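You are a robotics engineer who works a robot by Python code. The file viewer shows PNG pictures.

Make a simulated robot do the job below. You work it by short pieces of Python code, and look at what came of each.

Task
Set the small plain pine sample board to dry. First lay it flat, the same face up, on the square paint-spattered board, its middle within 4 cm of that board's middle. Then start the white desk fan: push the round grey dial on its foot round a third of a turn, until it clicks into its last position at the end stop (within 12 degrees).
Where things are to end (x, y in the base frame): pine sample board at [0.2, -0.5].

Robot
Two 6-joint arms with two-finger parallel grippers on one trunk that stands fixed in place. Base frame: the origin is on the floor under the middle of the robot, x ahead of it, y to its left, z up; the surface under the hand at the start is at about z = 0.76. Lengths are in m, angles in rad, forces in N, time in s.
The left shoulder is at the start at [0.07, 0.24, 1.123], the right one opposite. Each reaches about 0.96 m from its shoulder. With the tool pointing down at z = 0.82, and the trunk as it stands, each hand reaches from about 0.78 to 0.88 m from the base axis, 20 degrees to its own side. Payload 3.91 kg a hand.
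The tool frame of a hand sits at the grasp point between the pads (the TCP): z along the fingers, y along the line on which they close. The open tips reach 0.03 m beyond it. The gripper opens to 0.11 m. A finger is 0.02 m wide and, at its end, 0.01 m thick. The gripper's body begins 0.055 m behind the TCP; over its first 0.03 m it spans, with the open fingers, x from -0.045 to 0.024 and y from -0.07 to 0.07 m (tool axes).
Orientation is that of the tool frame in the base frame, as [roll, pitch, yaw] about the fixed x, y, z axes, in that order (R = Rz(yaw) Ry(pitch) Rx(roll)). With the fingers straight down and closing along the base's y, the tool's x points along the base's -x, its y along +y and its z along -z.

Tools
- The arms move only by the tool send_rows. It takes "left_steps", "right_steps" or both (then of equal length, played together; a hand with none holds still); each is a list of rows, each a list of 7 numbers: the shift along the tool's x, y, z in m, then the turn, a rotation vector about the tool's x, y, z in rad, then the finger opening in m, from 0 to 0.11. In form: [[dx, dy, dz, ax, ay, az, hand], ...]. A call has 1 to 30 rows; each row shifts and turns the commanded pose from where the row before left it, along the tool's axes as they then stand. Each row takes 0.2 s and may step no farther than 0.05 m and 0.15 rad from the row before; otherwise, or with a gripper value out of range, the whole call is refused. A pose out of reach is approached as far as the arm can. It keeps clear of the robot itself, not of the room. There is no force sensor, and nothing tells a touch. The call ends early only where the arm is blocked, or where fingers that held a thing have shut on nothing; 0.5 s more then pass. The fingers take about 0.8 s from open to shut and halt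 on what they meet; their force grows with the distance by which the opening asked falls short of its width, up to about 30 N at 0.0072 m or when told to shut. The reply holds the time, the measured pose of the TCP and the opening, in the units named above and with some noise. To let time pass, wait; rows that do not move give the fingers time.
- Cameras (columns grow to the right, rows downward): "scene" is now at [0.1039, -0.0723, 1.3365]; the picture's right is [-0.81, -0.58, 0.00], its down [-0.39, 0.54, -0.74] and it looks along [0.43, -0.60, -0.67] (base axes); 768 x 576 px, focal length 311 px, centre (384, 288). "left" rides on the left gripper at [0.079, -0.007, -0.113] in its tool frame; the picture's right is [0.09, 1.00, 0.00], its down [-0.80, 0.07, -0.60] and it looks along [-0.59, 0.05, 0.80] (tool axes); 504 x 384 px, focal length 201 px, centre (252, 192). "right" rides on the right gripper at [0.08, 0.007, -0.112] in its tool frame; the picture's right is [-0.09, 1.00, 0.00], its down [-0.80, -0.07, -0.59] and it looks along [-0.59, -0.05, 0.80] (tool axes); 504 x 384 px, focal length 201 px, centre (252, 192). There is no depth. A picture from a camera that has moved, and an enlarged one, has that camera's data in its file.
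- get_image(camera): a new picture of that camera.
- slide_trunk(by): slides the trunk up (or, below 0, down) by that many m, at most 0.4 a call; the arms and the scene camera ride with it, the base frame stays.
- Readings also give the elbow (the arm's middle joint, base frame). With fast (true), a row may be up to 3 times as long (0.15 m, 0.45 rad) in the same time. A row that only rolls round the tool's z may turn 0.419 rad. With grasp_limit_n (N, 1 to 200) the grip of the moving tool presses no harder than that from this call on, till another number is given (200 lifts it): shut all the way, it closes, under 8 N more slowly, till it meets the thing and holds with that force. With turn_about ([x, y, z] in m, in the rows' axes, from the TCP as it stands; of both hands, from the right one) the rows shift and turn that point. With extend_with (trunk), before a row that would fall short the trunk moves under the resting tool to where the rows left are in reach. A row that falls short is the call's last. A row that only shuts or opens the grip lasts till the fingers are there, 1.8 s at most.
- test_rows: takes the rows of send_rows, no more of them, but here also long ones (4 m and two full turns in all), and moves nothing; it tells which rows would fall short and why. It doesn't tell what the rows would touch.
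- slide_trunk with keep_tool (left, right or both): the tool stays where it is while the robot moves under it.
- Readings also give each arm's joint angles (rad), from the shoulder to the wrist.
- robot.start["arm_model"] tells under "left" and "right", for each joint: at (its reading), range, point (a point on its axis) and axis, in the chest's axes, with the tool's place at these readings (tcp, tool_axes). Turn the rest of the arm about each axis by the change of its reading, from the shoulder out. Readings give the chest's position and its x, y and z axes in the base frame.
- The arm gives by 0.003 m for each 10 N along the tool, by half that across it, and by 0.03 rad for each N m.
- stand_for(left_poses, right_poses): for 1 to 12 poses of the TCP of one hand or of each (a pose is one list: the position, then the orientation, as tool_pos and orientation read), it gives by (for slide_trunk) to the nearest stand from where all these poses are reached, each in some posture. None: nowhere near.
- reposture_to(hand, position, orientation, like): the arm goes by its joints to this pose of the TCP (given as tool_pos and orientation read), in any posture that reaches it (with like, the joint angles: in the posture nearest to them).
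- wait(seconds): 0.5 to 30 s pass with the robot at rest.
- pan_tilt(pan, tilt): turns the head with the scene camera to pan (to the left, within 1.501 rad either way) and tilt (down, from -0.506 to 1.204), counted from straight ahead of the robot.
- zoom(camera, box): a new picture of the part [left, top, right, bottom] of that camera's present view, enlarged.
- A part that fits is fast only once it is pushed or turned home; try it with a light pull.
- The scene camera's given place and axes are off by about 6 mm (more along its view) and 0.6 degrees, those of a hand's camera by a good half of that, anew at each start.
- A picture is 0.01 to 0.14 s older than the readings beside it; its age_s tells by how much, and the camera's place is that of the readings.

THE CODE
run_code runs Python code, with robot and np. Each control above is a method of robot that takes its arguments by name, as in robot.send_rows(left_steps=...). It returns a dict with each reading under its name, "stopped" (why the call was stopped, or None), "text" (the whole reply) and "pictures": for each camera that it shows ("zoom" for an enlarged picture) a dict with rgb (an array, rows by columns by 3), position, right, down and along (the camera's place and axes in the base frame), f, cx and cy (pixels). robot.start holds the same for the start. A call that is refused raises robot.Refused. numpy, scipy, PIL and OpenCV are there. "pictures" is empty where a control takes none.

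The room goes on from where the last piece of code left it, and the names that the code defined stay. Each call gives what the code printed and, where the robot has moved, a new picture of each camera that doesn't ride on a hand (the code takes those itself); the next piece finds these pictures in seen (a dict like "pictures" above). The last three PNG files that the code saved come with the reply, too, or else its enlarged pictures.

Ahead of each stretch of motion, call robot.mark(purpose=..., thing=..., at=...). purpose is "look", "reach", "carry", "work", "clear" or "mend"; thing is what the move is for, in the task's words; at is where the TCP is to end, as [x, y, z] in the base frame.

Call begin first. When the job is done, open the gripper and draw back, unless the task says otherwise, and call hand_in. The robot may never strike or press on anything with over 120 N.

Request:
begin()

```text
The code runs in /workdir/runs/start0.
t: 0.0
left_tool_pos: [0.451, 0.3774, 1.0108]
left_orientation: [3.14, -0.001, -3.141]
left_finger_gap: 0.11
left_joint angles: [-0.311, 2.515, 0.0, 2.129, 2.292, -0.84, 0.433]
left_elbow: [0.1891, 0.4788, 1.4329]
right_tool_pos: [0.3516, -0.4943, 1.1459]
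right_orientation: [-3.141, 0.0, 3.141]
right_finger_gap: 0.11
right_joint angles: [0.51, 1.773, 0.0, 2.059, 1.991, -1.925, 0.511]
right_elbow: [0.0466, -0.6416, 1.2053]
trunk travel left (down, up): [-0.618, 0.322]
chest position: [0.002, -0.001, 1.122]
chest axes: [[1.0, 0.0, -0.0018], [0.0, 1.0, 0.0006], [0.0018, -0.0006, 1.0]]
head pan, tilt: [-0.948, 0.731]
at 0 s; pictures: scene
```

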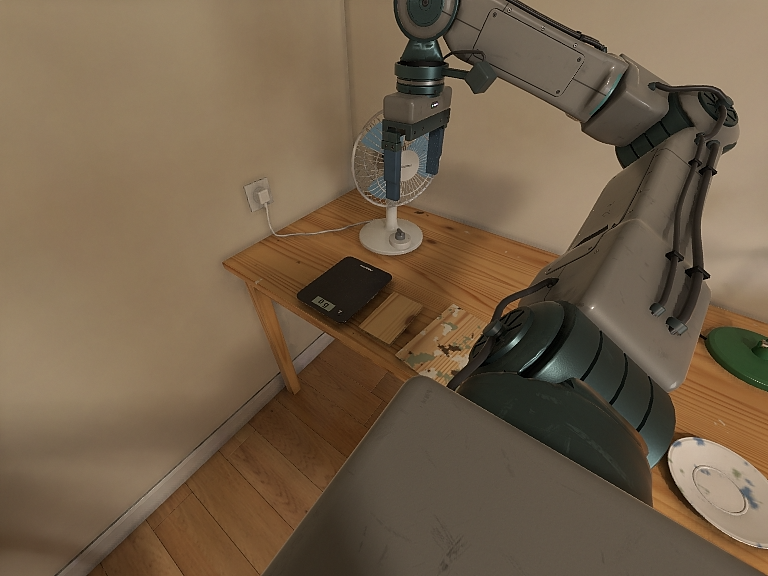

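```python
from PIL import Image
import json
print({k:(v if k not in('pictures',) else list(v.keys())) for k,v in robot.start.items()})
def save(p,name,s=1):
    im=Image.fromarray(p['rgb'].astype(np.uint8))
    if s!=1: im=im.resize((int(im.width*s),int(im.height*s)),Image.LANCZOS)
    im.save(name)
r=robot.get_image(camera='right'); R0=r['pictures']['right']; save(R0,'r0.png',2)
print({k:v for k,v in R0.items() if k!='rgb'})
r=robot.zoom(camera='scene',box=[280,230,500,395]); Z1=r['pictures']['zoom']; save(Z1,'z1.png')
print({k:v for k,v in Z1.items() if k!='rgb'}, Z1['rgb'].shape)
r=robot.zoom(camera='scene',box=[340,190,448,271]); Z2=r['pictures']['zoom']; save(Z2,'z2.png')
print({k:v for k,v in Z2.items() if k!='rgb'})
```

```text
{'stopped': None, 'text': 't: 0.0\nleft_tool_pos: [0.451, 0.3774, 1.0108]\nleft_orientation: [3.14, -0.001, -3.141]\nleft_finger_gap: 0.11\nleft_joint angles: [-0.311, 2.515, 0.0, 2.129, 2.292, -0.84, 0.433]\nleft_elbow: [0.1891, 0.4788, 1.4329]\nright_tool_pos: [0.3516, -0.4943, 1.1459]\nright_orientation: [-3.141, 0.0, 3.141]\nright_finger_gap: 0.11\nright_joint angles: [0.51, 1.773, 0.0, 2.059, 1.991, -1.925, 0.511]\nright_elbow: [0.0466, -0.6416, 1.2053]\ntrunk travel left (down, up): [-0.618, 0.322]\nchest position: [0.002, -0.001, 1.122]\nchest axes: [[1.0, 0.0, -0.0018], [0.0, 1.0, 0.0006], [0.0018, -0.0006, 1.0]]\nhead pan, tilt: [-0.948, 0.731]', 't': 0.0, 'left_tool_pos': [0.451, 0.3774, 1.0108], 'left_orientation': [3.14, -0.001, -3.141], 'left_finger_gap': 0.11, 'left_joint angles': [-0.311, 2.515, 0.0, 2.129, 2.292, -0.84, 0.433], 'left_elbow': [0.1891, 0.4788, 1.4329], 'right_tool_pos': [0.3516, -0.4943, 1.1459], 'right_orientation': [-3.141, 0.0, 3.141], 'right_finger_gap': 0.11, 'right_joint angles': [0.51, 1.773, 0.0, 2.059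, 1.991, -1.925, 0.511], 'right_elbow': [0.0466, -0.6416, 1.2053], 'trunk travel left (down, up)': [-0.618, 0.322], 'chest position': [0.002, -0.001, 1.122], 'chest axes': [[1.0, 0.0, -0.0018], [0.0, 1.0, 0.0006], [0.0018, -0.0006, 1.0]], 'head pan, tilt': [-0.948, 0.731], 'pictures': ['scene', 'right', 'left'], 'arm_model': {'left': {'at': [-0.31015, 2.51484, 0.0, 2.13, 2.29197, -0.83881, 0.43214], 'range': [[-1.15192, 2.96706], [-0.40143, 2.56563], [0.0, 0.0], [0.03491, 2.51327], [-2.86234, 2.86234], [-2.00713, 2.00713], [-3.00197, 3.00197]], 'point': [[0.0679, 0.1665, 0.0007], [0.0679, 0.2407, 0.0007], [0.0981, 0.3129, 0.0955], [0.1877, 0.4814, 0.3109], [0.28, 0.4554, 0.2439], [0.4458, 0.3792, 0.0808], [0.446, 0.3791, 0.0258]], 'axis': [[0.0, -1.0, 0.0006], [0.9529, -0.0002, -0.3034], [0.0, 0.0, 0.0], [-0.178, 0.8095, -0.5594], [-0.6774, 0.3116, 0.6664], [-0.4186, -0.9082, -0.0008], [-0.0027, 0.0003, 1.0]], 'slides': [False, False, False, False, False, False, False], 'tcp': [0.4464, 0.3791, -0.1092], 'tool_axes': [[-1.0, -0.0003, -0.0027], [-0.0003, 1.0, -0.0003], [0.0027, -0.0003, -1.0]]}, 'right': {'at': [0.50894, 1.7736, 0.0, 2.05879, 1.99212, -1.92545, 0.51138], 'range': [[-1.15192, 2.96706], [-0.40143, 2.56563], [0.0, 0.0], [0.03491, 2.51327], [-2.86234, 2.86234], [-2.00713, 2.00713], [-3.00197, 3.00197]], 'point': [[0.0679, -0.1651, 0.0009], [0.0679, -0.2393, 0.001], [0.0558, -0.3598, 0.0226], [0.045, -0.6409, 0.083], [0.1455, -0.6052, 0.131], [0.3454, -0.4927, 0.2164], [0.3456, -0.4928, 0.1614]], 'axis': [[0.0, -1.0, 0.0006], [-0.8723, -0.0003, -0.4889], [0.0, 0.0, 0.0], [-0.4789, 0.202, 0.8543], [0.8167, 0.4595, 0.3492], [0.4897, -0.8719, 0.0019], [0.0027, -0.0007, -1.0]], 'slides': [False, False, False, False, False, False, False], 'tcp': [0.3459, -0.4929, 0.0264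], 'tool_axes': [[-1.0, -0.0004, -0.0027], [-0.0004, 1.0, -0.0007], [0.0027, -0.0007, -1.0]]}}}
{'position': array([ 0.2702, -0.4852,  1.2586]), 'right': array([ 8.740e-02,  9.962e-01, -2.000e-04]), 'down': array([ 0.8014, -0.0702,  0.5939]), 'along': array([ 0.5917, -0.052 , -0.8045]), 'f': 201.4, 'cx': 252.0, 'cy': 192.0, 'age_s': 0.037}
{'position': array([ 0.1039, -0.0723,  1.3365]), 'right': array([-0.8116, -0.5842,  0.0011]), 'down': array([-0.3915,  0.5424, -0.7433]), 'along': array([ 0.4336, -0.6037, -0.669 ]), 'f': 1087.1, 'cx': 363.1, 'cy': 202.5, 'age_s': 0.026} (576, 768, 3)
{'position': array([ 0.1039, -0.0723,  1.3365]), 'right': array([-0.8116, -0.5842,  0.0011]), 'down': array([-0.3915,  0.5424, -0.7433]), 'along': array([ 0.4336, -0.6037, -0.669 ]), 'f': 2214.5, 'cx': 312.9, 'cy': 696.9, 'age_s': 0.026}
at 0 s; pictures: r0.png, z1.png, z2.png
```

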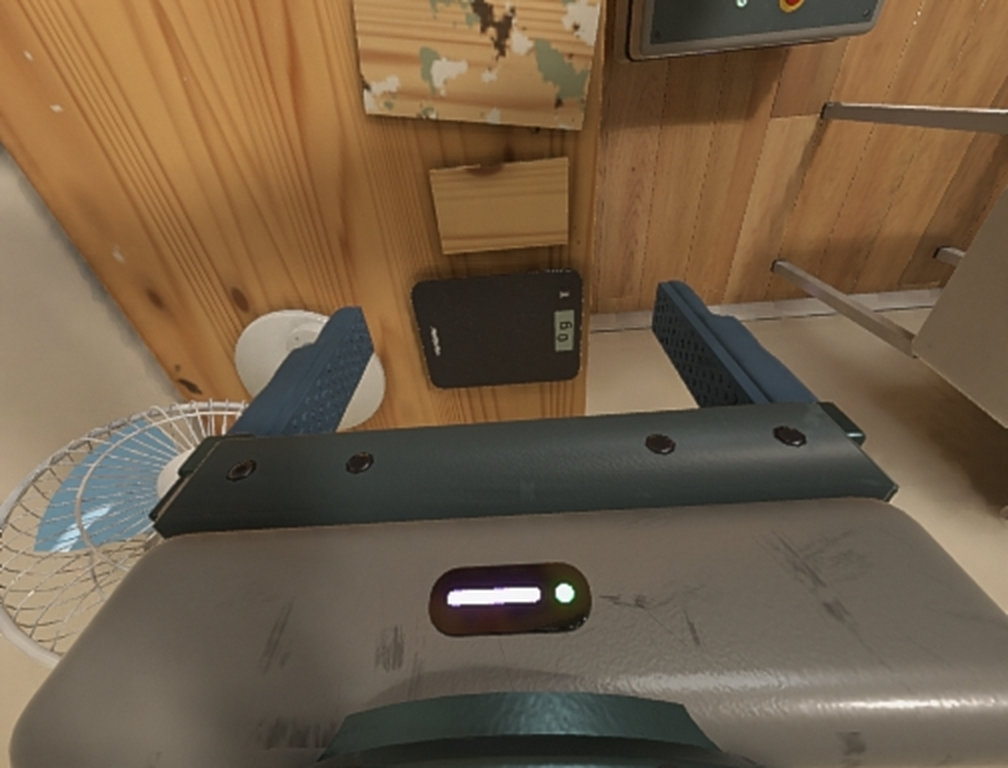

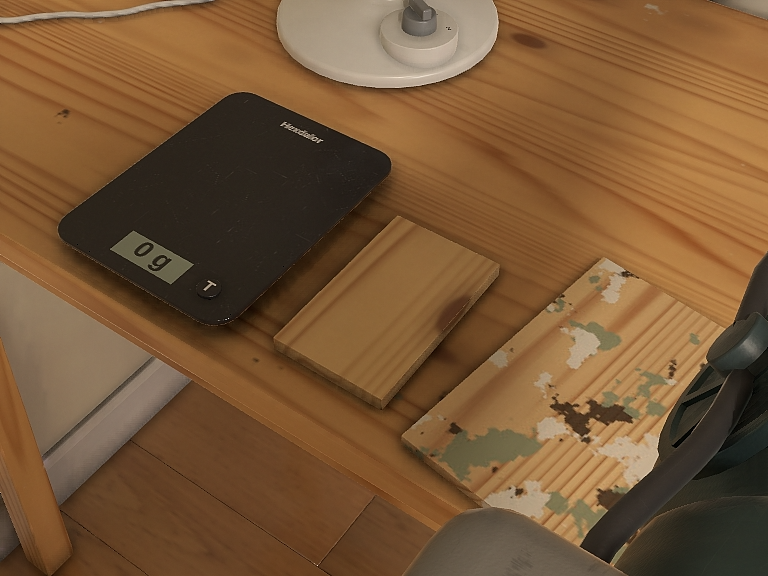

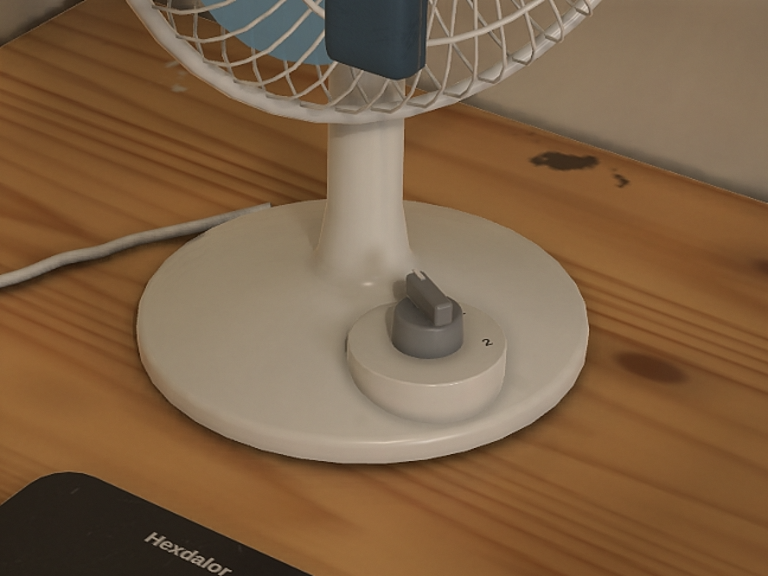

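```python
def zoom(cam,box,name):
    p=robot.zoom(camera=cam,box=box)['pictures']['zoom']; save(p,name); return p
Z3=zoom('scene',[376,217,424,253],'z3.png')
Z4=zoom('right',[190,40,310,140],'z4.png')
Z5=zoom('right',[105,140,205,220],'z5.png')
for z in (Z3,Z4,Z5): print(z['rgb'].shape,z['f'],z['cx'],z['cy'])
```

```text
(576, 768, 3) 4982.6 128.0 1136.0
(384, 504, 3) 773.5 259.7 583.7
(384, 504, 3) 966.9 717.6 249.6
at 0 s; pictures: z3.png, z4.png, z5.png
```

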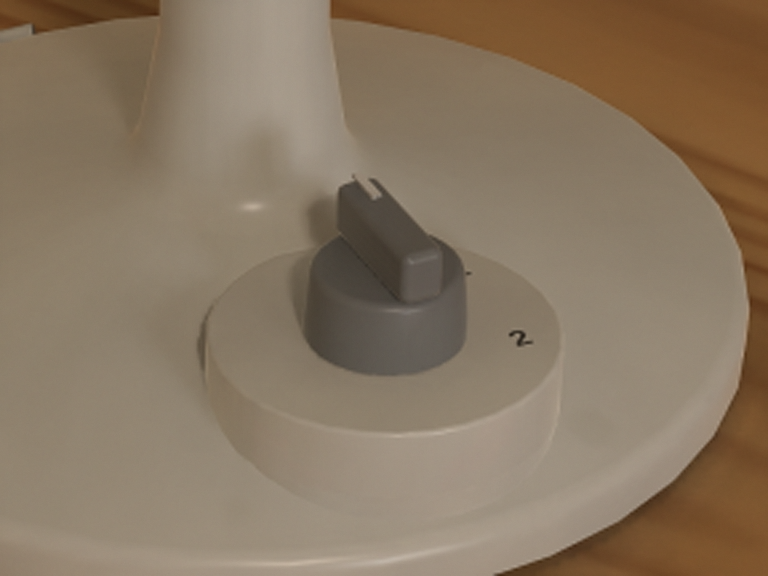

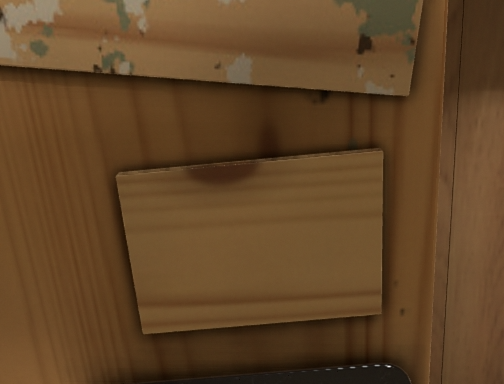

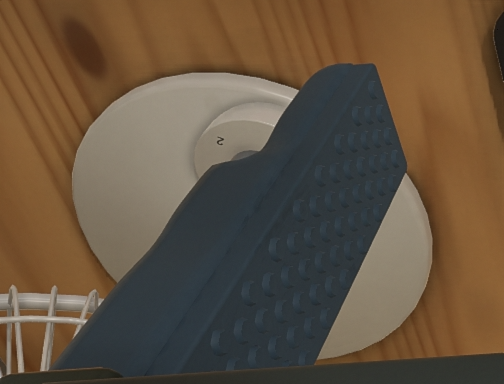

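```python
np.set_printoptions(precision=4,suppress=True)
def ray(p,u,v):
    d=p['along']+p['right']*(u-p['cx'])/p['f']+p['down']*(v-p['cy'])/p['f']
    return np.array(p['position']),d/np.linalg.norm(d)
def onz(p,u,v,z):
    o,d=ray(p,u,v); return o+d*(z-o[2])/d[2]
def tri(*obs):
    A=np.zeros((3,3));b=np.zeros(3);rs=[]
    for p,u,v in obs:
        o,d=ray(p,u,v);M=np.eye(3)-np.outer(d,d);A+=M;b+=M@o;rs.append((o,M))
    x=np.linalg.solve(A,b); return x,[float(np.linalg.norm(M@(x-o))) for o,M in rs]
def proj(p,x):
    d=np.array(x)-p['position']; z=d@p['along']
    return np.array([p['cx']+p['f']*(d@p['right'])/z,p['cy']+p['f']*(d@p['down'])/z])
pairs={'A':((398,215),(143,334)),'B':((499,264),(117,175)),'C':((383,401),(383,152)),'D':((274,339),(381,314)),'P+y':((401,436),(409,96))}
for k,(a,b) in pairs.items():
    print(k,tri((Z1,*a),(Z4,*b)), onz(Z1,*a,0.775), onz(Z4,*b,0.775))
print('P-y',tri((Z1,604,257),(R0,366/2,113/2)))
print('2',tri((Z3,521,339),(Z5,220,141)))
print('T',tri((Z1,209,287),(R0,564/2,294/2)))
Z6=zoom('scene',[350,283,434,346],'z6.png')
Z7=zoom('right',[160,0,320,122],'z7.png')
Z8=zoom('scene',[320,95,520,265],'z8.png')
```

```text
A (array([ 0.4239, -0.5682,  0.7918]), [0.003871013520753862, 0.0038710135207538758]) [ 0.4379 -0.583   0.775 ] [ 0.4254 -0.5724  0.775 ]
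B (array([ 0.3368, -0.5663,  0.7942]), [0.0037196991299064336, 0.0037196991299063066]) [ 0.3487 -0.5826  0.775 ] [ 0.336  -0.5711  0.775 ]
C (array([ 0.338 , -0.4239,  0.7884]), [0.0024080794447496733, 0.0024080794447497154]) [ 0.3462 -0.4319  0.775 ] [ 0.3376 -0.4231  0.775 ]
D (array([ 0.4253, -0.4241,  0.7871]), [0.003229154920496345, 0.0032291549204963134]) [ 0.436  -0.4315  0.775 ] [ 0.426  -0.4237  0.775 ]
P+y (array([ 0.3143, -0.4101,  0.7863]), [0.0029406979633729074, 0.00294069796337285]) [ 0.3216 -0.4162  0.775 ] [ 0.3126 -0.4095  0.775 ]
P-y (array([ 0.2817, -0.6179,  0.7923]), [0.003022228347738628, 0.003022228347738569])
2 (array([ 0.5056, -0.7655,  0.8188]), [0.004620379056522612, 0.0046203790565226294])
T (array([ 0.4847, -0.4285,  0.7957]), [0.004062720216770644, 0.004062720216770649])
at 0 s; pictures: z6.png, z7.png, z8.png
```

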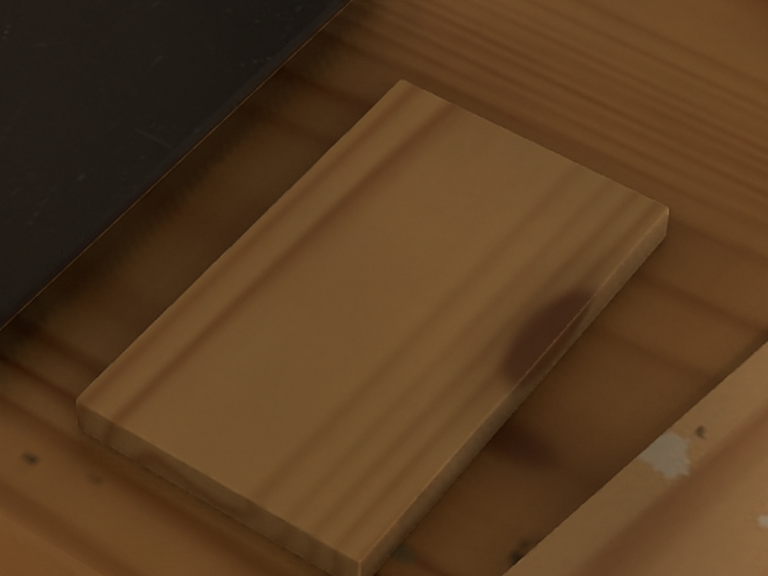

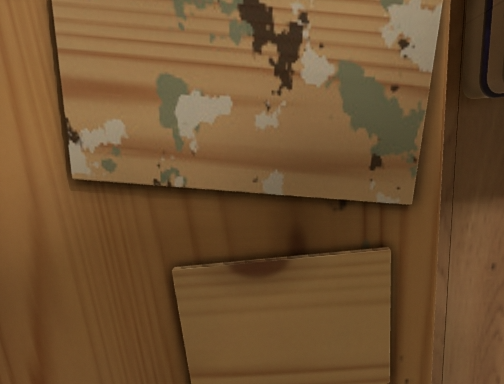

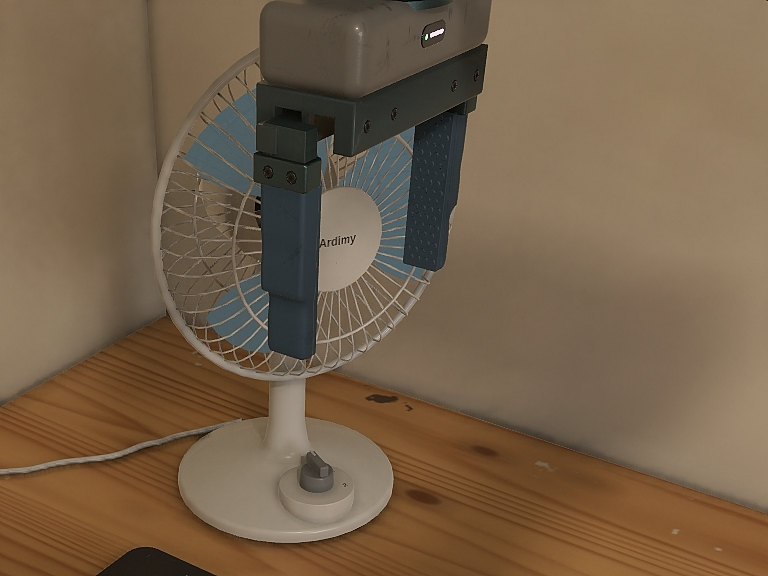

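```python
from scipy.spatial.transform import Rotation as Rot
from PIL import ImageDraw
def pose(r,h='right'):
    return np.array(r[h+'_tool_pos']),Rot.from_euler('xyz',r[h+'_orientation']).as_matrix()
p0,Rm0=pose(robot.start)
def overlay(p,pts,name,s=1,lines=None):
    im=Image.fromarray(p['rgb'].astype(np.uint8))
    if s!=1: im=im.resize((int(im.width*s),int(im.height*s)),Image.LANCZOS)
    d=ImageDraw.Draw(im)
    for x in pts:
        u,v=proj(p,x)*s; d.ellipse([u-2,v-2,u+2,v+2],outline=(255,0,0))
    for L in (lines or []):
        d.line([tuple(proj(p,x)*s) for x in L],fill=(0,255,0))
    im.save(name)
tips=[p0+Rm0@np.array([sx*0.01,sy*y,0.03]) for sx in(-1,1) for sy in (-1,1) for y in (0.055,0.065)]
Z9=zoom('scene',[372,145,452,205],'z9.png'); overlay(Z9,tips,'z9.png')
Z10=zoom('right',[140,130,220,190],'z10.png'); overlay(Z10,tips,'z10.png',2)
Z11=zoom('right',[300,120,380,180],'z11.png'); overlay(Z11,tips,'z11.png',2)
```

```text
at 0 s; pictures: z9.png, z10.png, z11.png
```

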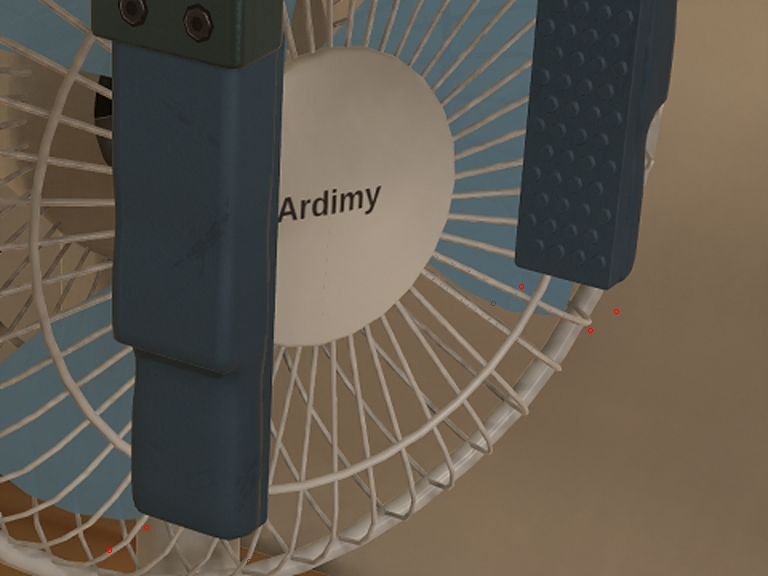

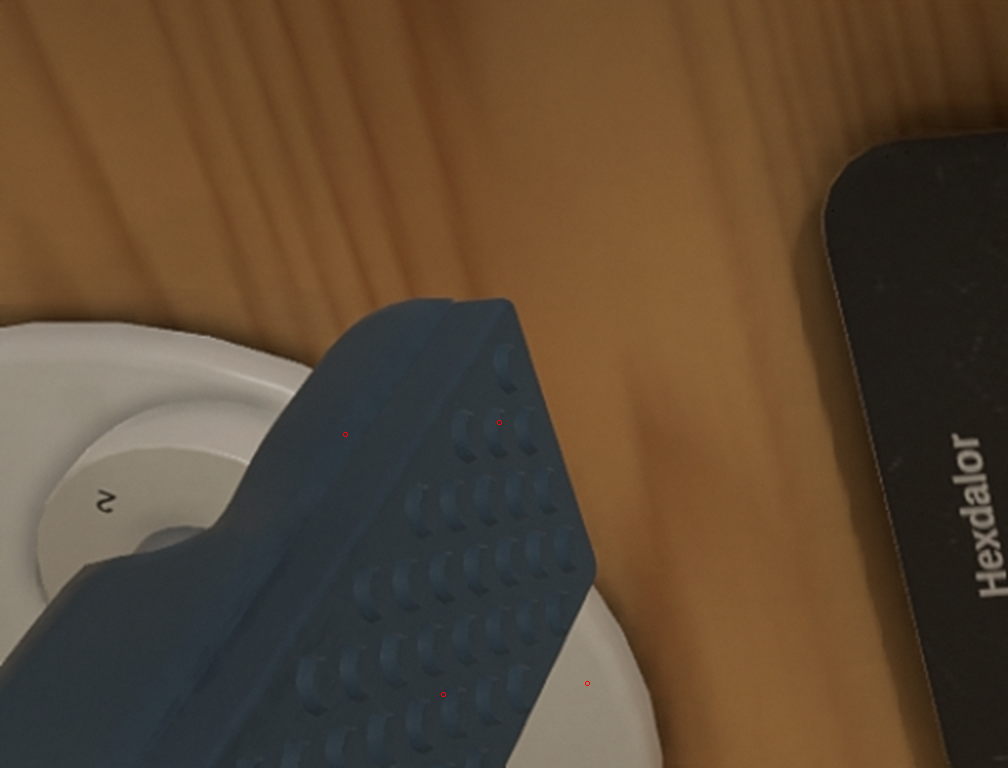

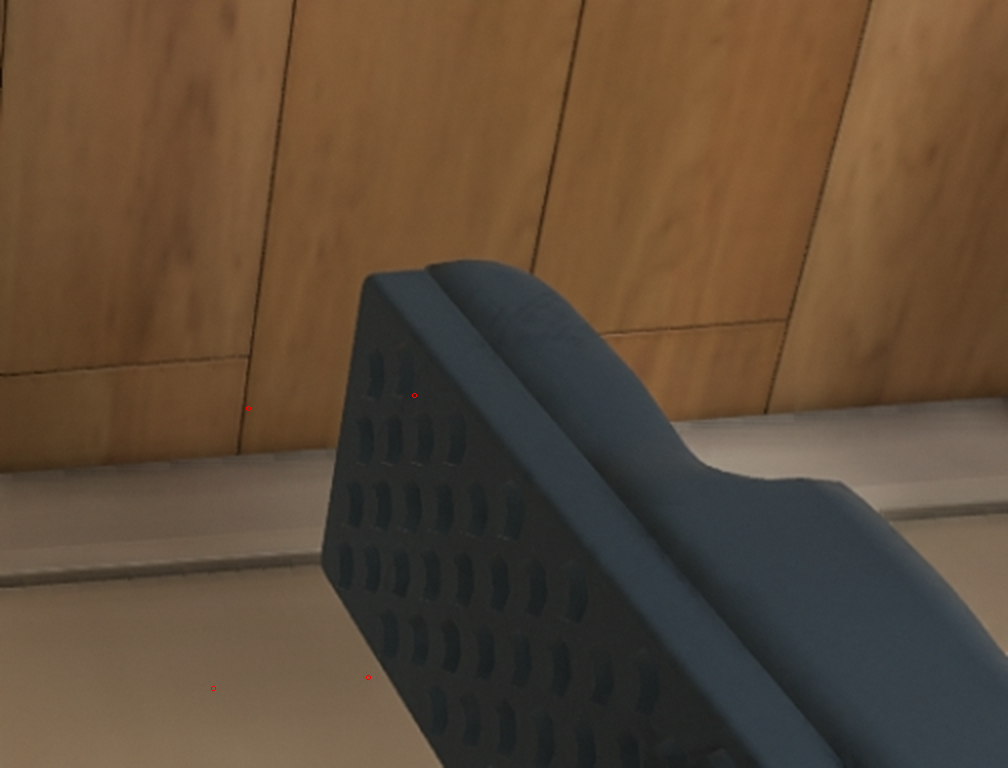

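```python
from scipy.optimize import least_squares
obsT=[(Z10,512/2,298/2,(1,-1)),(Z10,598/2,578/2,(-1,-1)),(Z11,365/2,273/2,(1,1)),(Z11,320/2,567/2,(-1,1))]
def res(x):
    out=[]
    for p,u,v,(sx,sy) in obsT:
        X=p0+Rm0@(np.array([sx*x[3],sy*0.055,0.03])+x[:3]); out+=list(proj(p,X)-[u,v])
    return out
s=least_squares(res,[0,0,0,0.01]);print(s.x,s.fun)
print('cam in tool',Rm0.T@(R0['position']-p0), Rm0.T@(Z10['position']-p0), Rm0.T@(Z11['position']-p0))
print(Rm0.T@R0['along'],Rm0.T@R0['right'],Rm0.T@R0['down'])
AM=robot.start['arm_model']['right']
def fk(q,chest=np.array([0.002,-0.001,1.122]),CA=np.array(robot.start['chest axes']).T,all=False):
    R=np.eye(3);t=np.zeros(3);pts=[]
    for i in range(7):
        a=np.array(AM['axis'][i]);c=np.array(AM['point'][i])
        pts.append(chest+CA@(R@c+t))
        if np.linalg.norm(a)<0.5: continue
        Ri=Rot.from_rotvec(a/np.linalg.norm(a)*(q[i]-AM['at'][i])).as_matrix()
        t=R@(c-Ri@c)+t;R=R@Ri
    P=chest+CA@(R@np.array(AM['tcp'])+t);RR=CA@R@np.array(AM['tool_axes']).T
    return (P,RR,pts) if all else (P,RR)
q0=np.array(robot.start['right_joint angles'])
print(fk(q0,all=True))
save(robot.start['pictures']['left'],'l0.png',2)
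S0=robot.start['pictures']['scene']
Z12=zoom('scene',[360,0,560,150],'z12.png')
```

```text
[ 0.01    0.0046 -0.0034  0.0097] [-0.8743  0.5769  0.8794 -1.4483 -0.3444 -0.3223  0.4303  1.1467]
cam in tool [ 0.0814  0.009  -0.1127] [ 0.0814  0.009  -0.1127] [ 0.0814  0.009  -0.1127]
[-0.5917 -0.0512  0.8045] [-0.0868  0.9963 -0.0004] [-0.8014 -0.0701 -0.5939]
(array([ 0.3481, -0.4939,  1.1476]), array([[-1.    , -0.0009,  0.0028],
       [-0.0009,  1.    , -0.0004],
       [-0.0028, -0.0004, -1.    ]]), [array([ 0.0699, -0.1661,  1.1227]), array([ 0.0699, -0.2403,  1.1227]), array([ 0.0579, -0.3608,  1.1442]), array([ 0.0472, -0.642 ,  1.2043]), array([ 0.1477, -0.6063,  1.2523]), array([ 0.3476, -0.4938,  1.3376]), array([ 0.3478, -0.4939,  1.2826])])
at 0 s; pictures: l0.png, z12.png
```

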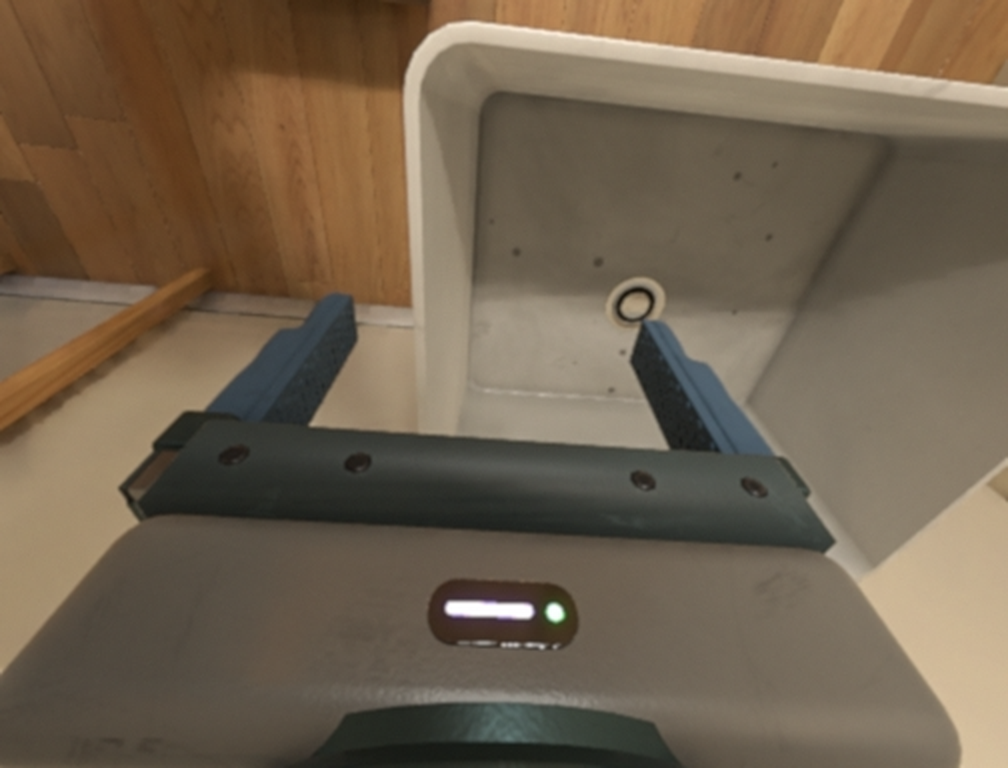

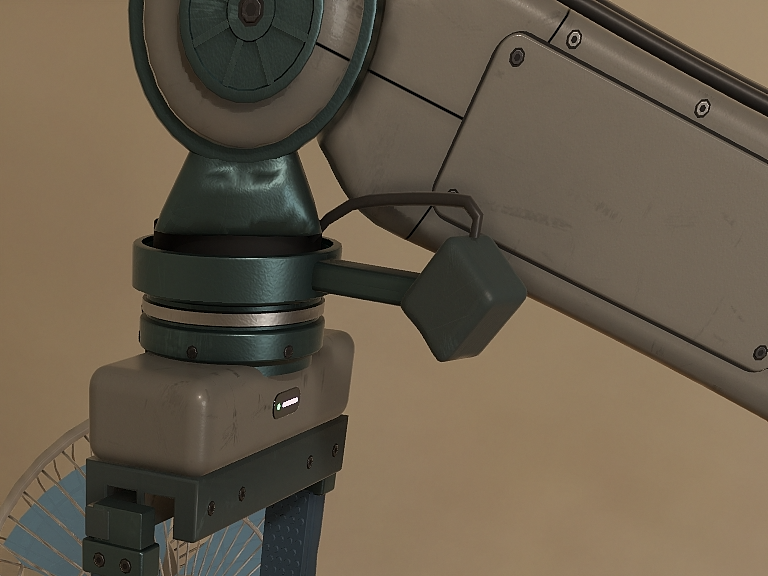

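```python
pl,Rl=pose(robot.start,'left')
tipsL=[pl+Rl@np.array([sx*0.01,sy*y,0.03]) for sx in(-1,1) for sy in (-1,1) for y in (0.055,)]
Z13=zoom('left',[135,130,215,190],'z13.png'); overlay(Z13,tipsL,'z13.png',2)
Z14=zoom('left',[285,140,365,200],'z14.png'); overlay(Z14,tipsL,'z14.png',2)
print('cam in tool',Rl.T@(Z13['position']-pl))
for i in range(4):
    r=robot.get_image(camera='right'); print({k:v for k,v in r.items() if k not in('pictures',)}, r['pictures']['right']['position'], r['pictures']['right']['along'])
```

```text
cam in tool [ 0.0802 -0.0061 -0.1118]
{'stopped': None, 'text': 'taken', 'taken': ''} [ 0.2702 -0.4852  1.2586] [ 0.5917 -0.052  -0.8045]
{'stopped': None, 'text': 'taken', 'taken': ''} [ 0.2702 -0.4852  1.2586] [ 0.5917 -0.052  -0.8045]
{'stopped': None, 'text': 'taken', 'taken': ''} [ 0.2702 -0.4852  1.2586] [ 0.5917 -0.052  -0.8045]
{'stopped': None, 'text': 'taken', 'taken': ''} [ 0.2702 -0.4852  1.2586] [ 0.5917 -0.052  -0.8045]
at 0 s; pictures: z13.png, z14.png
```

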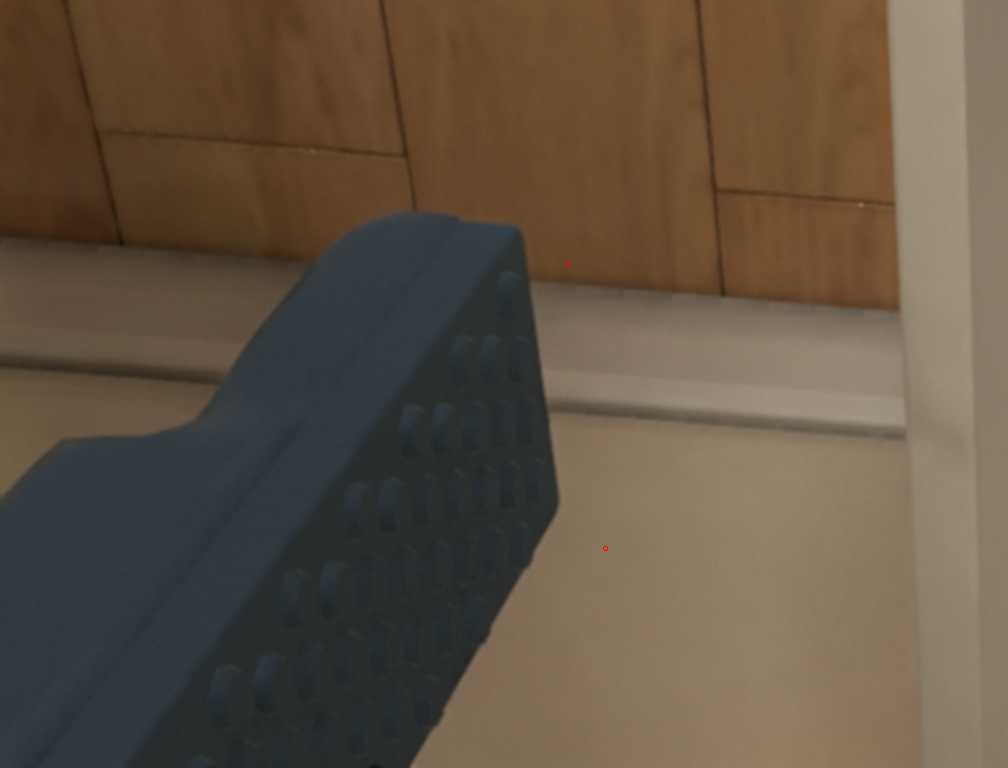

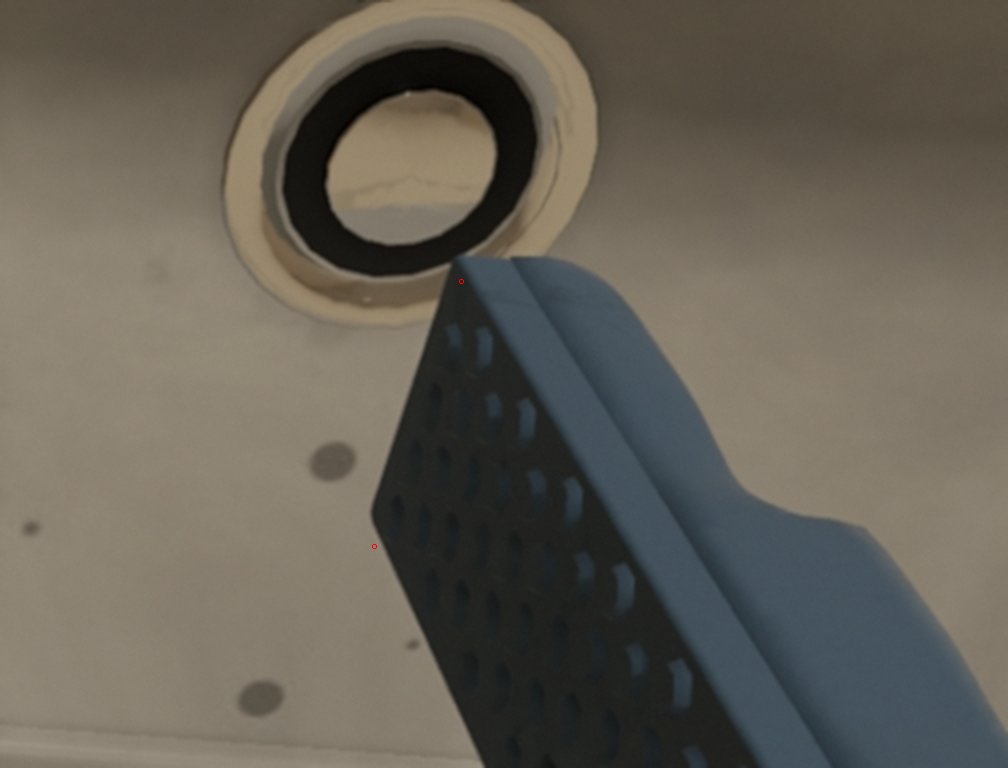

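```python
CAMT=np.array([0.08,0.007,-0.112])
CAX=np.stack([Rm0.T@R0[k] for k in('right','down','along')],1)
def isscene(p): return np.linalg.norm(p['position'][:2]-S0['position'][:2])<0.05 and p['position'][2]>1.2
CAL=np.zeros(12)
def cor(p,c=None):
    c=CAL if c is None else c
    A=np.stack([p['right'],p['down'],p['along']],1)
    d=c[:6] if isscene(p) else c[6:12]
    A2=A@Rot.from_rotvec(d[3:]).as_matrix()
    q=dict(p);q['position']=p['position']+A@d[:3];q['right'],q['down'],q['along']=A2.T
    return q
known=[(p,u,v,p0+Rm0@np.array([sx*0.0098,sy*0.055,0.03]),0.0008) for p,u,v,(sx,sy) in obsT]
known+=[(Z9,514,266,p0+Rm0@np.array([-0.0098,-0.055,0.03]),0.001),(Z9,607,291,p0+Rm0@np.array([0.0098,-0.055,0.03]),0.001),(Z9,267,521,p0+Rm0@np.array([0.0098,0.055,0.03]),0.001)]
F={'A':[(Z6,402,79),(Z4,143,334)],'B':[(Z6,669,208),(Z4,117,175)],'C':[(Z6,360,563),(Z4,383,152)],'D':[(Z6,76,402),(Z4,381,314)],
   'P1':[(Z1,401,436),(Z4,409,96)],'P2':[(Z1,604,257),(Z7,72,178)],'2':[(Z3,521,339),(Z10,106/2,501/2)],'T':[(Z1,209,287),(R0,282,147)]}
def BA(verbose=True):
    global CAL,PT
    names=list(F); x0=np.concatenate([CAL]+[tri(*[(cor(p),u,v) for p,u,v in F[n]])[0] for n in names])
    def perp(p,u,v,X):
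        o,d=ray(p,u,v); e=X-o; return e-d*(e@d),e@d
    def res(x):
        c=x[:12];out=list(c/np.array([.006,.006,.009,.0105,.0105,.0105,.004,.004,.005,.006,.006,.006]))
        for p,u,v,X,sg in known: out+=list(perp(cor(p,c),u,v,X)[0]/sg)
        P={n:x[12+3*i:15+3*i] for i,n in enumerate(names)}
        for n in names:
            for p,u,v in F[n]:
                e,L=perp(cor(p,c),u,v,P[n]); out+=list(e/np.hypot(0.0007,L*1.0/p['f']))
        zs=np.array([P[n][2] for n in 'ABCD']); out+=list((zs-zs.mean())/0.0005); out.append((P['P1'][2]-P['P2'][2])/0.0005)
        return np.array(out)
    s=least_squares(res,x0); CAL=s.x[:12]; PT={n:s.x[12+3*i:15+3*i] for i,n in enumerate(names)}
    sd=np.sqrt(np.diag(np.linalg.inv(s.jac.T@s.jac)))
    if verbose:
        print('cal',CAL,'cost',s.cost)
        for i,n in enumerate(names): print(n,PT[n],sd[12+3*i:15+3*i],[round(float(np.linalg.norm(perp(cor(p),u,v,PT[n])[0]))*1000,1) for p,u,v in F[n]])
BA()
print(Z6['f'])
for z in (0.76,0.765,0.77,0.775): print(z,onz(cor(Z6),79,431,z),onz(cor(Z6),665,237,z))
```

```text
cal [-0.004   0.0021  0.0025 -0.0061  0.0011  0.0038 -0.0038  0.0058  0.0084
 -0.0039  0.0011 -0.0017] cost 4.6272849338427635
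A [ 0.4379 -0.5776  0.7689] [0.0032 0.0028 0.007 ] [0.0, 0.1]
B [ 0.348  -0.5767  0.769 ] [0.0022 0.0028 0.007 ] [0.3, 0.4]
C [ 0.3487 -0.4275  0.7689] [0.0022 0.0019 0.007 ] [0.2, 0.3]
D [ 0.438  -0.4275  0.7688] [0.0032 0.0019 0.007 ] [0.3, 0.3]
P1 [ 0.3241 -0.4134  0.7659] [0.0021 0.0019 0.0071] [0.0, 0.0]
P2 [ 0.2911 -0.631   0.7659] [0.002  0.0035 0.0071] [0.2, 0.2]
2 [ 0.525  -0.786   0.7921] [0.006  0.0081 0.0096] [0.0, 0.0]
T [ 0.4991 -0.4323  0.7775] [0.0047 0.0029 0.0078] [0.1, 0.5]
2847.2
0.76 [ 0.4361 -0.4256  0.76  ] [ 0.3474 -0.5747  0.76  ]
0.765 [ 0.4333 -0.4225  0.765 ] [ 0.3453 -0.5703  0.765 ]
0.77 [ 0.4304 -0.4194  0.77  ] [ 0.3432 -0.5659  0.77  ]
0.775 [ 0.4275 -0.4163  0.775 ] [ 0.3411 -0.5615  0.775 ]
at 0 s; pictures: none, as the robot has not moved
```

```python
from scipy.spatial.transform import Slerp
DOWN=np.diag([-1.,1,-1])
def Rz(a): return Rot.from_euler('z',a,degrees=True).as_matrix()
cmdP,cmdR=p0.copy(),Rm0.copy()
def rows_from(poses,P=None,R=None):
    P=cmdP if P is None else P; R=cmdR if R is None else R
    rows=[]
    for p,r,g in poses:
        rows.append([float(x) for x in list(R.T@(p-P))+list(Rot.from_matrix(R.T@r).as_rotvec())+[g]]);P,R=p,r
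    return rows
def seg(P,R,p,r,g,n=None,ds=0.035,da=0.13):
    p=np.array(p,float);ang=Rot.from_matrix(R.T@r).magnitude()
    n=n or max(1,int(np.ceil(max(np.linalg.norm(p-P)/ds,ang/da))))
    sl=Slerp([0,1],Rot.from_matrix([R,r]))
    return [(P+(p-P)*k/n,sl(k/n).as_matrix(),g) for k in range(1,n+1)]
def go(poses,**kw):
    global cmdP,cmdR,last
    r=robot.send_rows(right_steps=rows_from(poses),**kw); last=r
    cmdP,cmdR=poses[-1][0].copy(),poses[-1][1].copy()
    P,R=pose(r)
    print('stopped',r['stopped'],'t',r['t'],'pos',P,'err',P-cmdP,'rot err',Rot.from_matrix(R@cmdR.T).as_rotvec(),'gap',r['right_finger_gap'],'q',r['right_joint angles'],'chest',r['chest position'],list(r['pictures']))
    if r['stopped']: print(r['text'])
    return r
Rg=Rz(-90)@DOWN
path=seg(cmdP,cmdR,[0.393,-0.502,0.86],Rg,0.11)
full=path+seg(path[-1][0],Rg,[0.393,-0.502,0.79],Rg,0.11)+seg(np.array([0.393,-0.502,0.79]),Rg,[0.2,-0.505,0.81],Rz(-8.6)@Rg,0.11)
print(len(path),robot.test_rows(right_steps=rows_from(full))['text'])
dial=onz(cor(Z3),385,337,0.792);print('dial',dial)
print('bar',onz(cor(Z3),358,180,0.818),onz(cor(Z3),421,252,0.818))
def handcam(P,R):
    A=R@CAX; return cor(dict(position=P+R@CAMT,right=A[:,0],down=A[:,1],along=A[:,2],f=201.4,cx=252,cy=192))
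for i,(P,R,g) in enumerate(path): print(i,P,proj(handcam(P,R),dial+[0,0,0.02])*2, proj(handcam(P,R),dial+[0,0,0.25])*2)
```

```text
13 right hand would fall short: row 1, 2, 3, 4, 5, 6, 7, 8, 9, 10, 11, 12, 13, 14, 15, 16, 17, 18, 19, 20, 21 (row 1: joint 5 at its end (1 is at the shoulder); short by 0.007 m and 0.035 rad; the last pose is in reach with the trunk moved by 0.25 m; with extend_with the robot looks for a place from which the rows are in reach)
dial [ 0.5472 -0.7713  0.792 ]
bar [ 0.5606 -0.7806  0.818 ] [ 0.5365 -0.766   0.818 ]
0 [ 0.3548 -0.4949  1.1239] [329.7818 385.544 ] [235.551  548.4093]
1 [ 0.358  -0.4955  1.1019] [352.1537 409.8456] [269.0542 587.9338]
2 [ 0.3612 -0.4961  1.0799] [375.9839 432.3698] [304.6053 626.3767]
3 [ 0.3643 -0.4967  1.0579] [401.2575 453.2487] [342.4413 664.3938]
4 [ 0.3675 -0.4973  1.0359] [428.016  472.6246] [382.9738 702.7625]
5 [ 0.3707 -0.4979  1.0139] [456.3636 490.6485] [426.8427 742.4414]
6 [ 0.3739 -0.4984  0.992 ] [486.478  507.4809] [475.0061 784.6685]
7 [ 0.3771 -0.499   0.97  ] [518.6267 523.2948] [528.898  831.1255]
8 [ 0.3803 -0.4996  0.948 ] [553.1929 538.2809] [590.7059 884.2267]
9 [ 0.3834 -0.5002  0.926 ] [590.7163 552.6576] [663.891  947.6513]
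10 [ 0.3866 -0.5008  0.904 ] [631.9564 566.6861] [ 754.2278 1027.4056]
11 [ 0.3898 -0.5014  0.882 ] [677.9963 580.6951] [ 872.0825 1134.1428]
12 [ 0.393 -0.502  0.86 ] [730.4161 595.1226] [1038.0717 1288.9202]
at 0 s; pictures: scene
```

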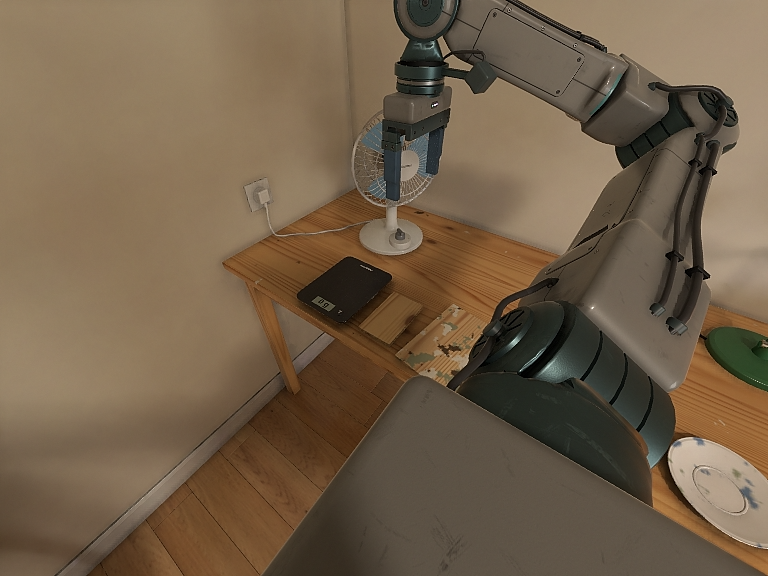

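```python
LO=np.array([r[0] for r in AM['range']]);HI=np.array([r[1] for r in AM['range']])
IDX=[0,1,3,4,5,6]
AX=[np.array(a)/max(1e-9,np.linalg.norm(a)) for a in AM['axis']];PC=[np.array(c) for c in AM['point']]
KS=[np.array([[0,-a[2],a[1]],[a[2],0,-a[0]],[-a[1],a[0],0]]) for a in AX];K2=[k@k for k in KS]
CA=np.array(robot.start['chest axes']).T;TA=np.array(AM['tool_axes']).T;TC=np.array(AM['tcp']);AT=np.array(AM['at'])
def fk2(q,h=0):
    R=CA.copy();t=np.array([0.002,-0.001,1.122+h]);pts=[];ax=[]
    for i in range(7):
        pts.append(R@PC[i]+t);ax.append(R@AX[i])
        if i==2: continue
        d=q[i]-AT[i];Ri=np.eye(3)+np.sin(d)*KS[i]+(1-np.cos(d))*K2[i]
        t=R@(PC[i]-Ri@PC[i])+t;R=R@Ri
    return R@TC+t,R@TA,np.array(pts),np.array(ax)
def ik(P,R,q,h=0,it=60):
    q=np.array(q,float)
    for _ in range(it):
        p,r,pts,ax=fk2(q,h)
        e=np.concatenate([P-p,0.3*Rot.from_matrix(R@r.T).as_rotvec()])
        if np.linalg.norm(e)<1e-4: return q,True
        J=np.concatenate([np.cross(ax[IDX],p-pts[IDX]),0.3*ax[IDX]],1).T
        dq=J.T@np.linalg.solve(J@J.T+1e-5*np.eye(6),e); m=np.abs(dq).max()
        q[IDX]+=dq*min(1,0.4/m)
    return q,False
def margin(q): return float(np.min(np.minimum(q-LO,HI-q)[IDX]))
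rng=np.random.default_rng(0)
def allik(P,R,h=0,n=30):
    S=[]
    for _ in range(n):
        q,ok=ik(np.array(P),R,rng.uniform(LO,HI),h)
        q=(q+np.pi)%(2*np.pi)-np.pi
        if ok and margin(q)>-0.3 and not any(np.abs(q-s).max()<0.02 for s in S): S.append(q)
    return S
np.set_printoptions(precision=3,suppress=True,linewidth=160)
for h in (0,0.12,0.25,0.32):
    for nm,P,R in (('start',p0+[0,0,h],Rm0),('grasp',[0.393,-0.502,0.79],Rg),('place',[0.2,-0.505,0.80],Rg)):
        for q in allik(P,R,h): print(h,nm,q,'m %.2f'%margin(q),'elbow',fk2(q,h)[2][3])
```

```text
0 start [ 0.477  1.802  0.     2.053 -1.145  1.889 -2.646] m 0.12 elbow [ 0.045 -0.639  1.215]
0 start [ 0.478  1.802  0.     2.053  1.998 -1.889  0.496] m 0.12 elbow [ 0.044 -0.639  1.215]
0 grasp [-0.289  1.402  0.     2.039  1.29  -1.388  2.04 ] m 0.47 elbow [ 0.069 -0.645  1.051]
0 grasp [-0.543  1.74   0.     2.039  1.448 -1.017  2.121] m 0.47 elbow [ 0.123 -0.645  1.171]
0 grasp [-0.288  1.4    0.     2.038 -1.853  1.39  -1.102] m 0.48 elbow [ 0.069 -0.644  1.05 ]
0 grasp [-0.543  1.74   0.     2.038 -1.694  1.017 -1.021] m 0.47 elbow [ 0.123 -0.645  1.171]
0.12 start [ 0.477  1.803  0.     2.053 -1.144  1.888 -2.646] m 0.12 elbow [ 0.044 -0.639  1.336]
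0.12 start [ 0.478  1.802  0.     2.053  1.998 -1.89   0.496] m 0.12 elbow [ 0.044 -0.639  1.335]
0.12 grasp [-0.207  0.941  0.     1.867 -2.229  1.543 -1.332] m 0.46 elbow [ 0.04  -0.572  1.002]
0.12 grasp [-0.207  0.941  0.     1.868  0.913 -1.543  1.81 ] m 0.46 elbow [ 0.04  -0.572  1.002]
0.12 grasp [-1.159  2.201  0.     1.868  1.441 -0.333  2.38 ] m -0.01 elbow [ 0.299 -0.572  1.321]
0.12 grasp [-1.159  2.2    0.     1.867 -1.7    0.333 -0.762] m -0.01 elbow [ 0.299 -0.572  1.321]
0.25 start [ 0.477  1.802  0.     2.053 -1.145  1.89  -2.646] m 0.12 elbow [ 0.045 -0.639  1.465]
0.25 start [ 0.478  1.802  0.     2.053  1.998 -1.889  0.496] m 0.12 elbow [ 0.044 -0.639  1.465]
0.25 grasp [-0.156  0.659  0.     1.578 -2.483  1.421 -1.566] m 0.38 elbow [ 0.039 -0.491  1.049]
0.25 grasp [-0.156  0.659  0.     1.578  0.659 -1.421  1.576] m 0.59 elbow [ 0.039 -0.491  1.049]
0.25 place [-0.814  1.004  0.     1.896 -2.358  0.964 -1.236] m 0.34 elbow [-0.076 -0.586  1.207]
0.25 place [-0.814  1.005  0.     1.897  0.784 -0.964  1.906] m 0.34 elbow [-0.076 -0.586  1.207]
0.32 start [ 0.477  1.802  0.     2.053 -1.144  1.889 -2.646] m 0.12 elbow [ 0.044 -0.639  1.535]
0.32 start [ 0.478  1.802  0.     2.053  1.998 -1.889  0.496] m 0.12 elbow [ 0.044 -0.639  1.535]
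0.32 grasp [-0.103  0.55   0.     1.371 -2.572  1.299 -1.679] m 0.29 elbow [ 0.054 -0.454  1.093]
0.32 grasp [-0.103  0.55   0.     1.372  0.57  -1.299  1.463] m 0.71 elbow [ 0.054 -0.454  1.093]
0.32 place [-0.658  0.76   0.     1.697  0.701 -1.008  1.674] m 0.49 elbow [-0.096 -0.523  1.195]
0.32 place [-0.658  0.76   0.     1.697 -2.441  1.007 -1.468] m 0.42 elbow [-0.096 -0.523  1.195]
at 0 s; pictures: none, as the robot has not moved
```

```python
Z15=zoom('right',[0,180,210,340],'z15.png');save(Z15,'z15.png',2)
Z16=zoom('scene',[325,105,470,214],'z16.png')
def circ(pts):
    pts=np.array(pts);s=least_squares(lambda x:np.linalg.norm(pts[:,:2]-x[:2],axis=1)-x[2],list(pts.mean(0)[:2])+[0.05]);return s.x,s.fun
print(circ([onz(cor(Z2),u,v,0.769) for u,v in [(138,318),(589,316),(365,446),(200,228),(520,232),(220,412),(520,402)]]))
print('post',onz(cor(Z2),365,262,0.778))
print('wall foot',onz(cor(Z8),336,372,0.757),onz(cor(Z8),767,513,0.757),onz(cor(Z8),0,405,0.757),onz(cor(Z8),167,316,0.757))
print('scale',[onz(cor(Z1),u,v,0.7775) for u,v in[(238,86),(400,160),(222,332),(50,232)]])
```

```text
(array([ 0.607, -0.806,  0.106]), array([-0.002,  0.001,  0.003,  0.001, -0.   , -0.001, -0.003]))
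post [ 0.62  -0.829  0.778]
wall foot [ 0.686 -1.024  0.757] [ 0.201 -1.024  0.757] [ 0.944 -0.747  0.757] [ 0.937 -1.026  0.757]
scale [array([ 0.637, -0.625,  0.777]), array([ 0.468, -0.624,  0.777]), array([ 0.464, -0.406,  0.777]), array([ 0.632, -0.406,  0.777])]
at 0 s; pictures: z15.png, z16.png
```

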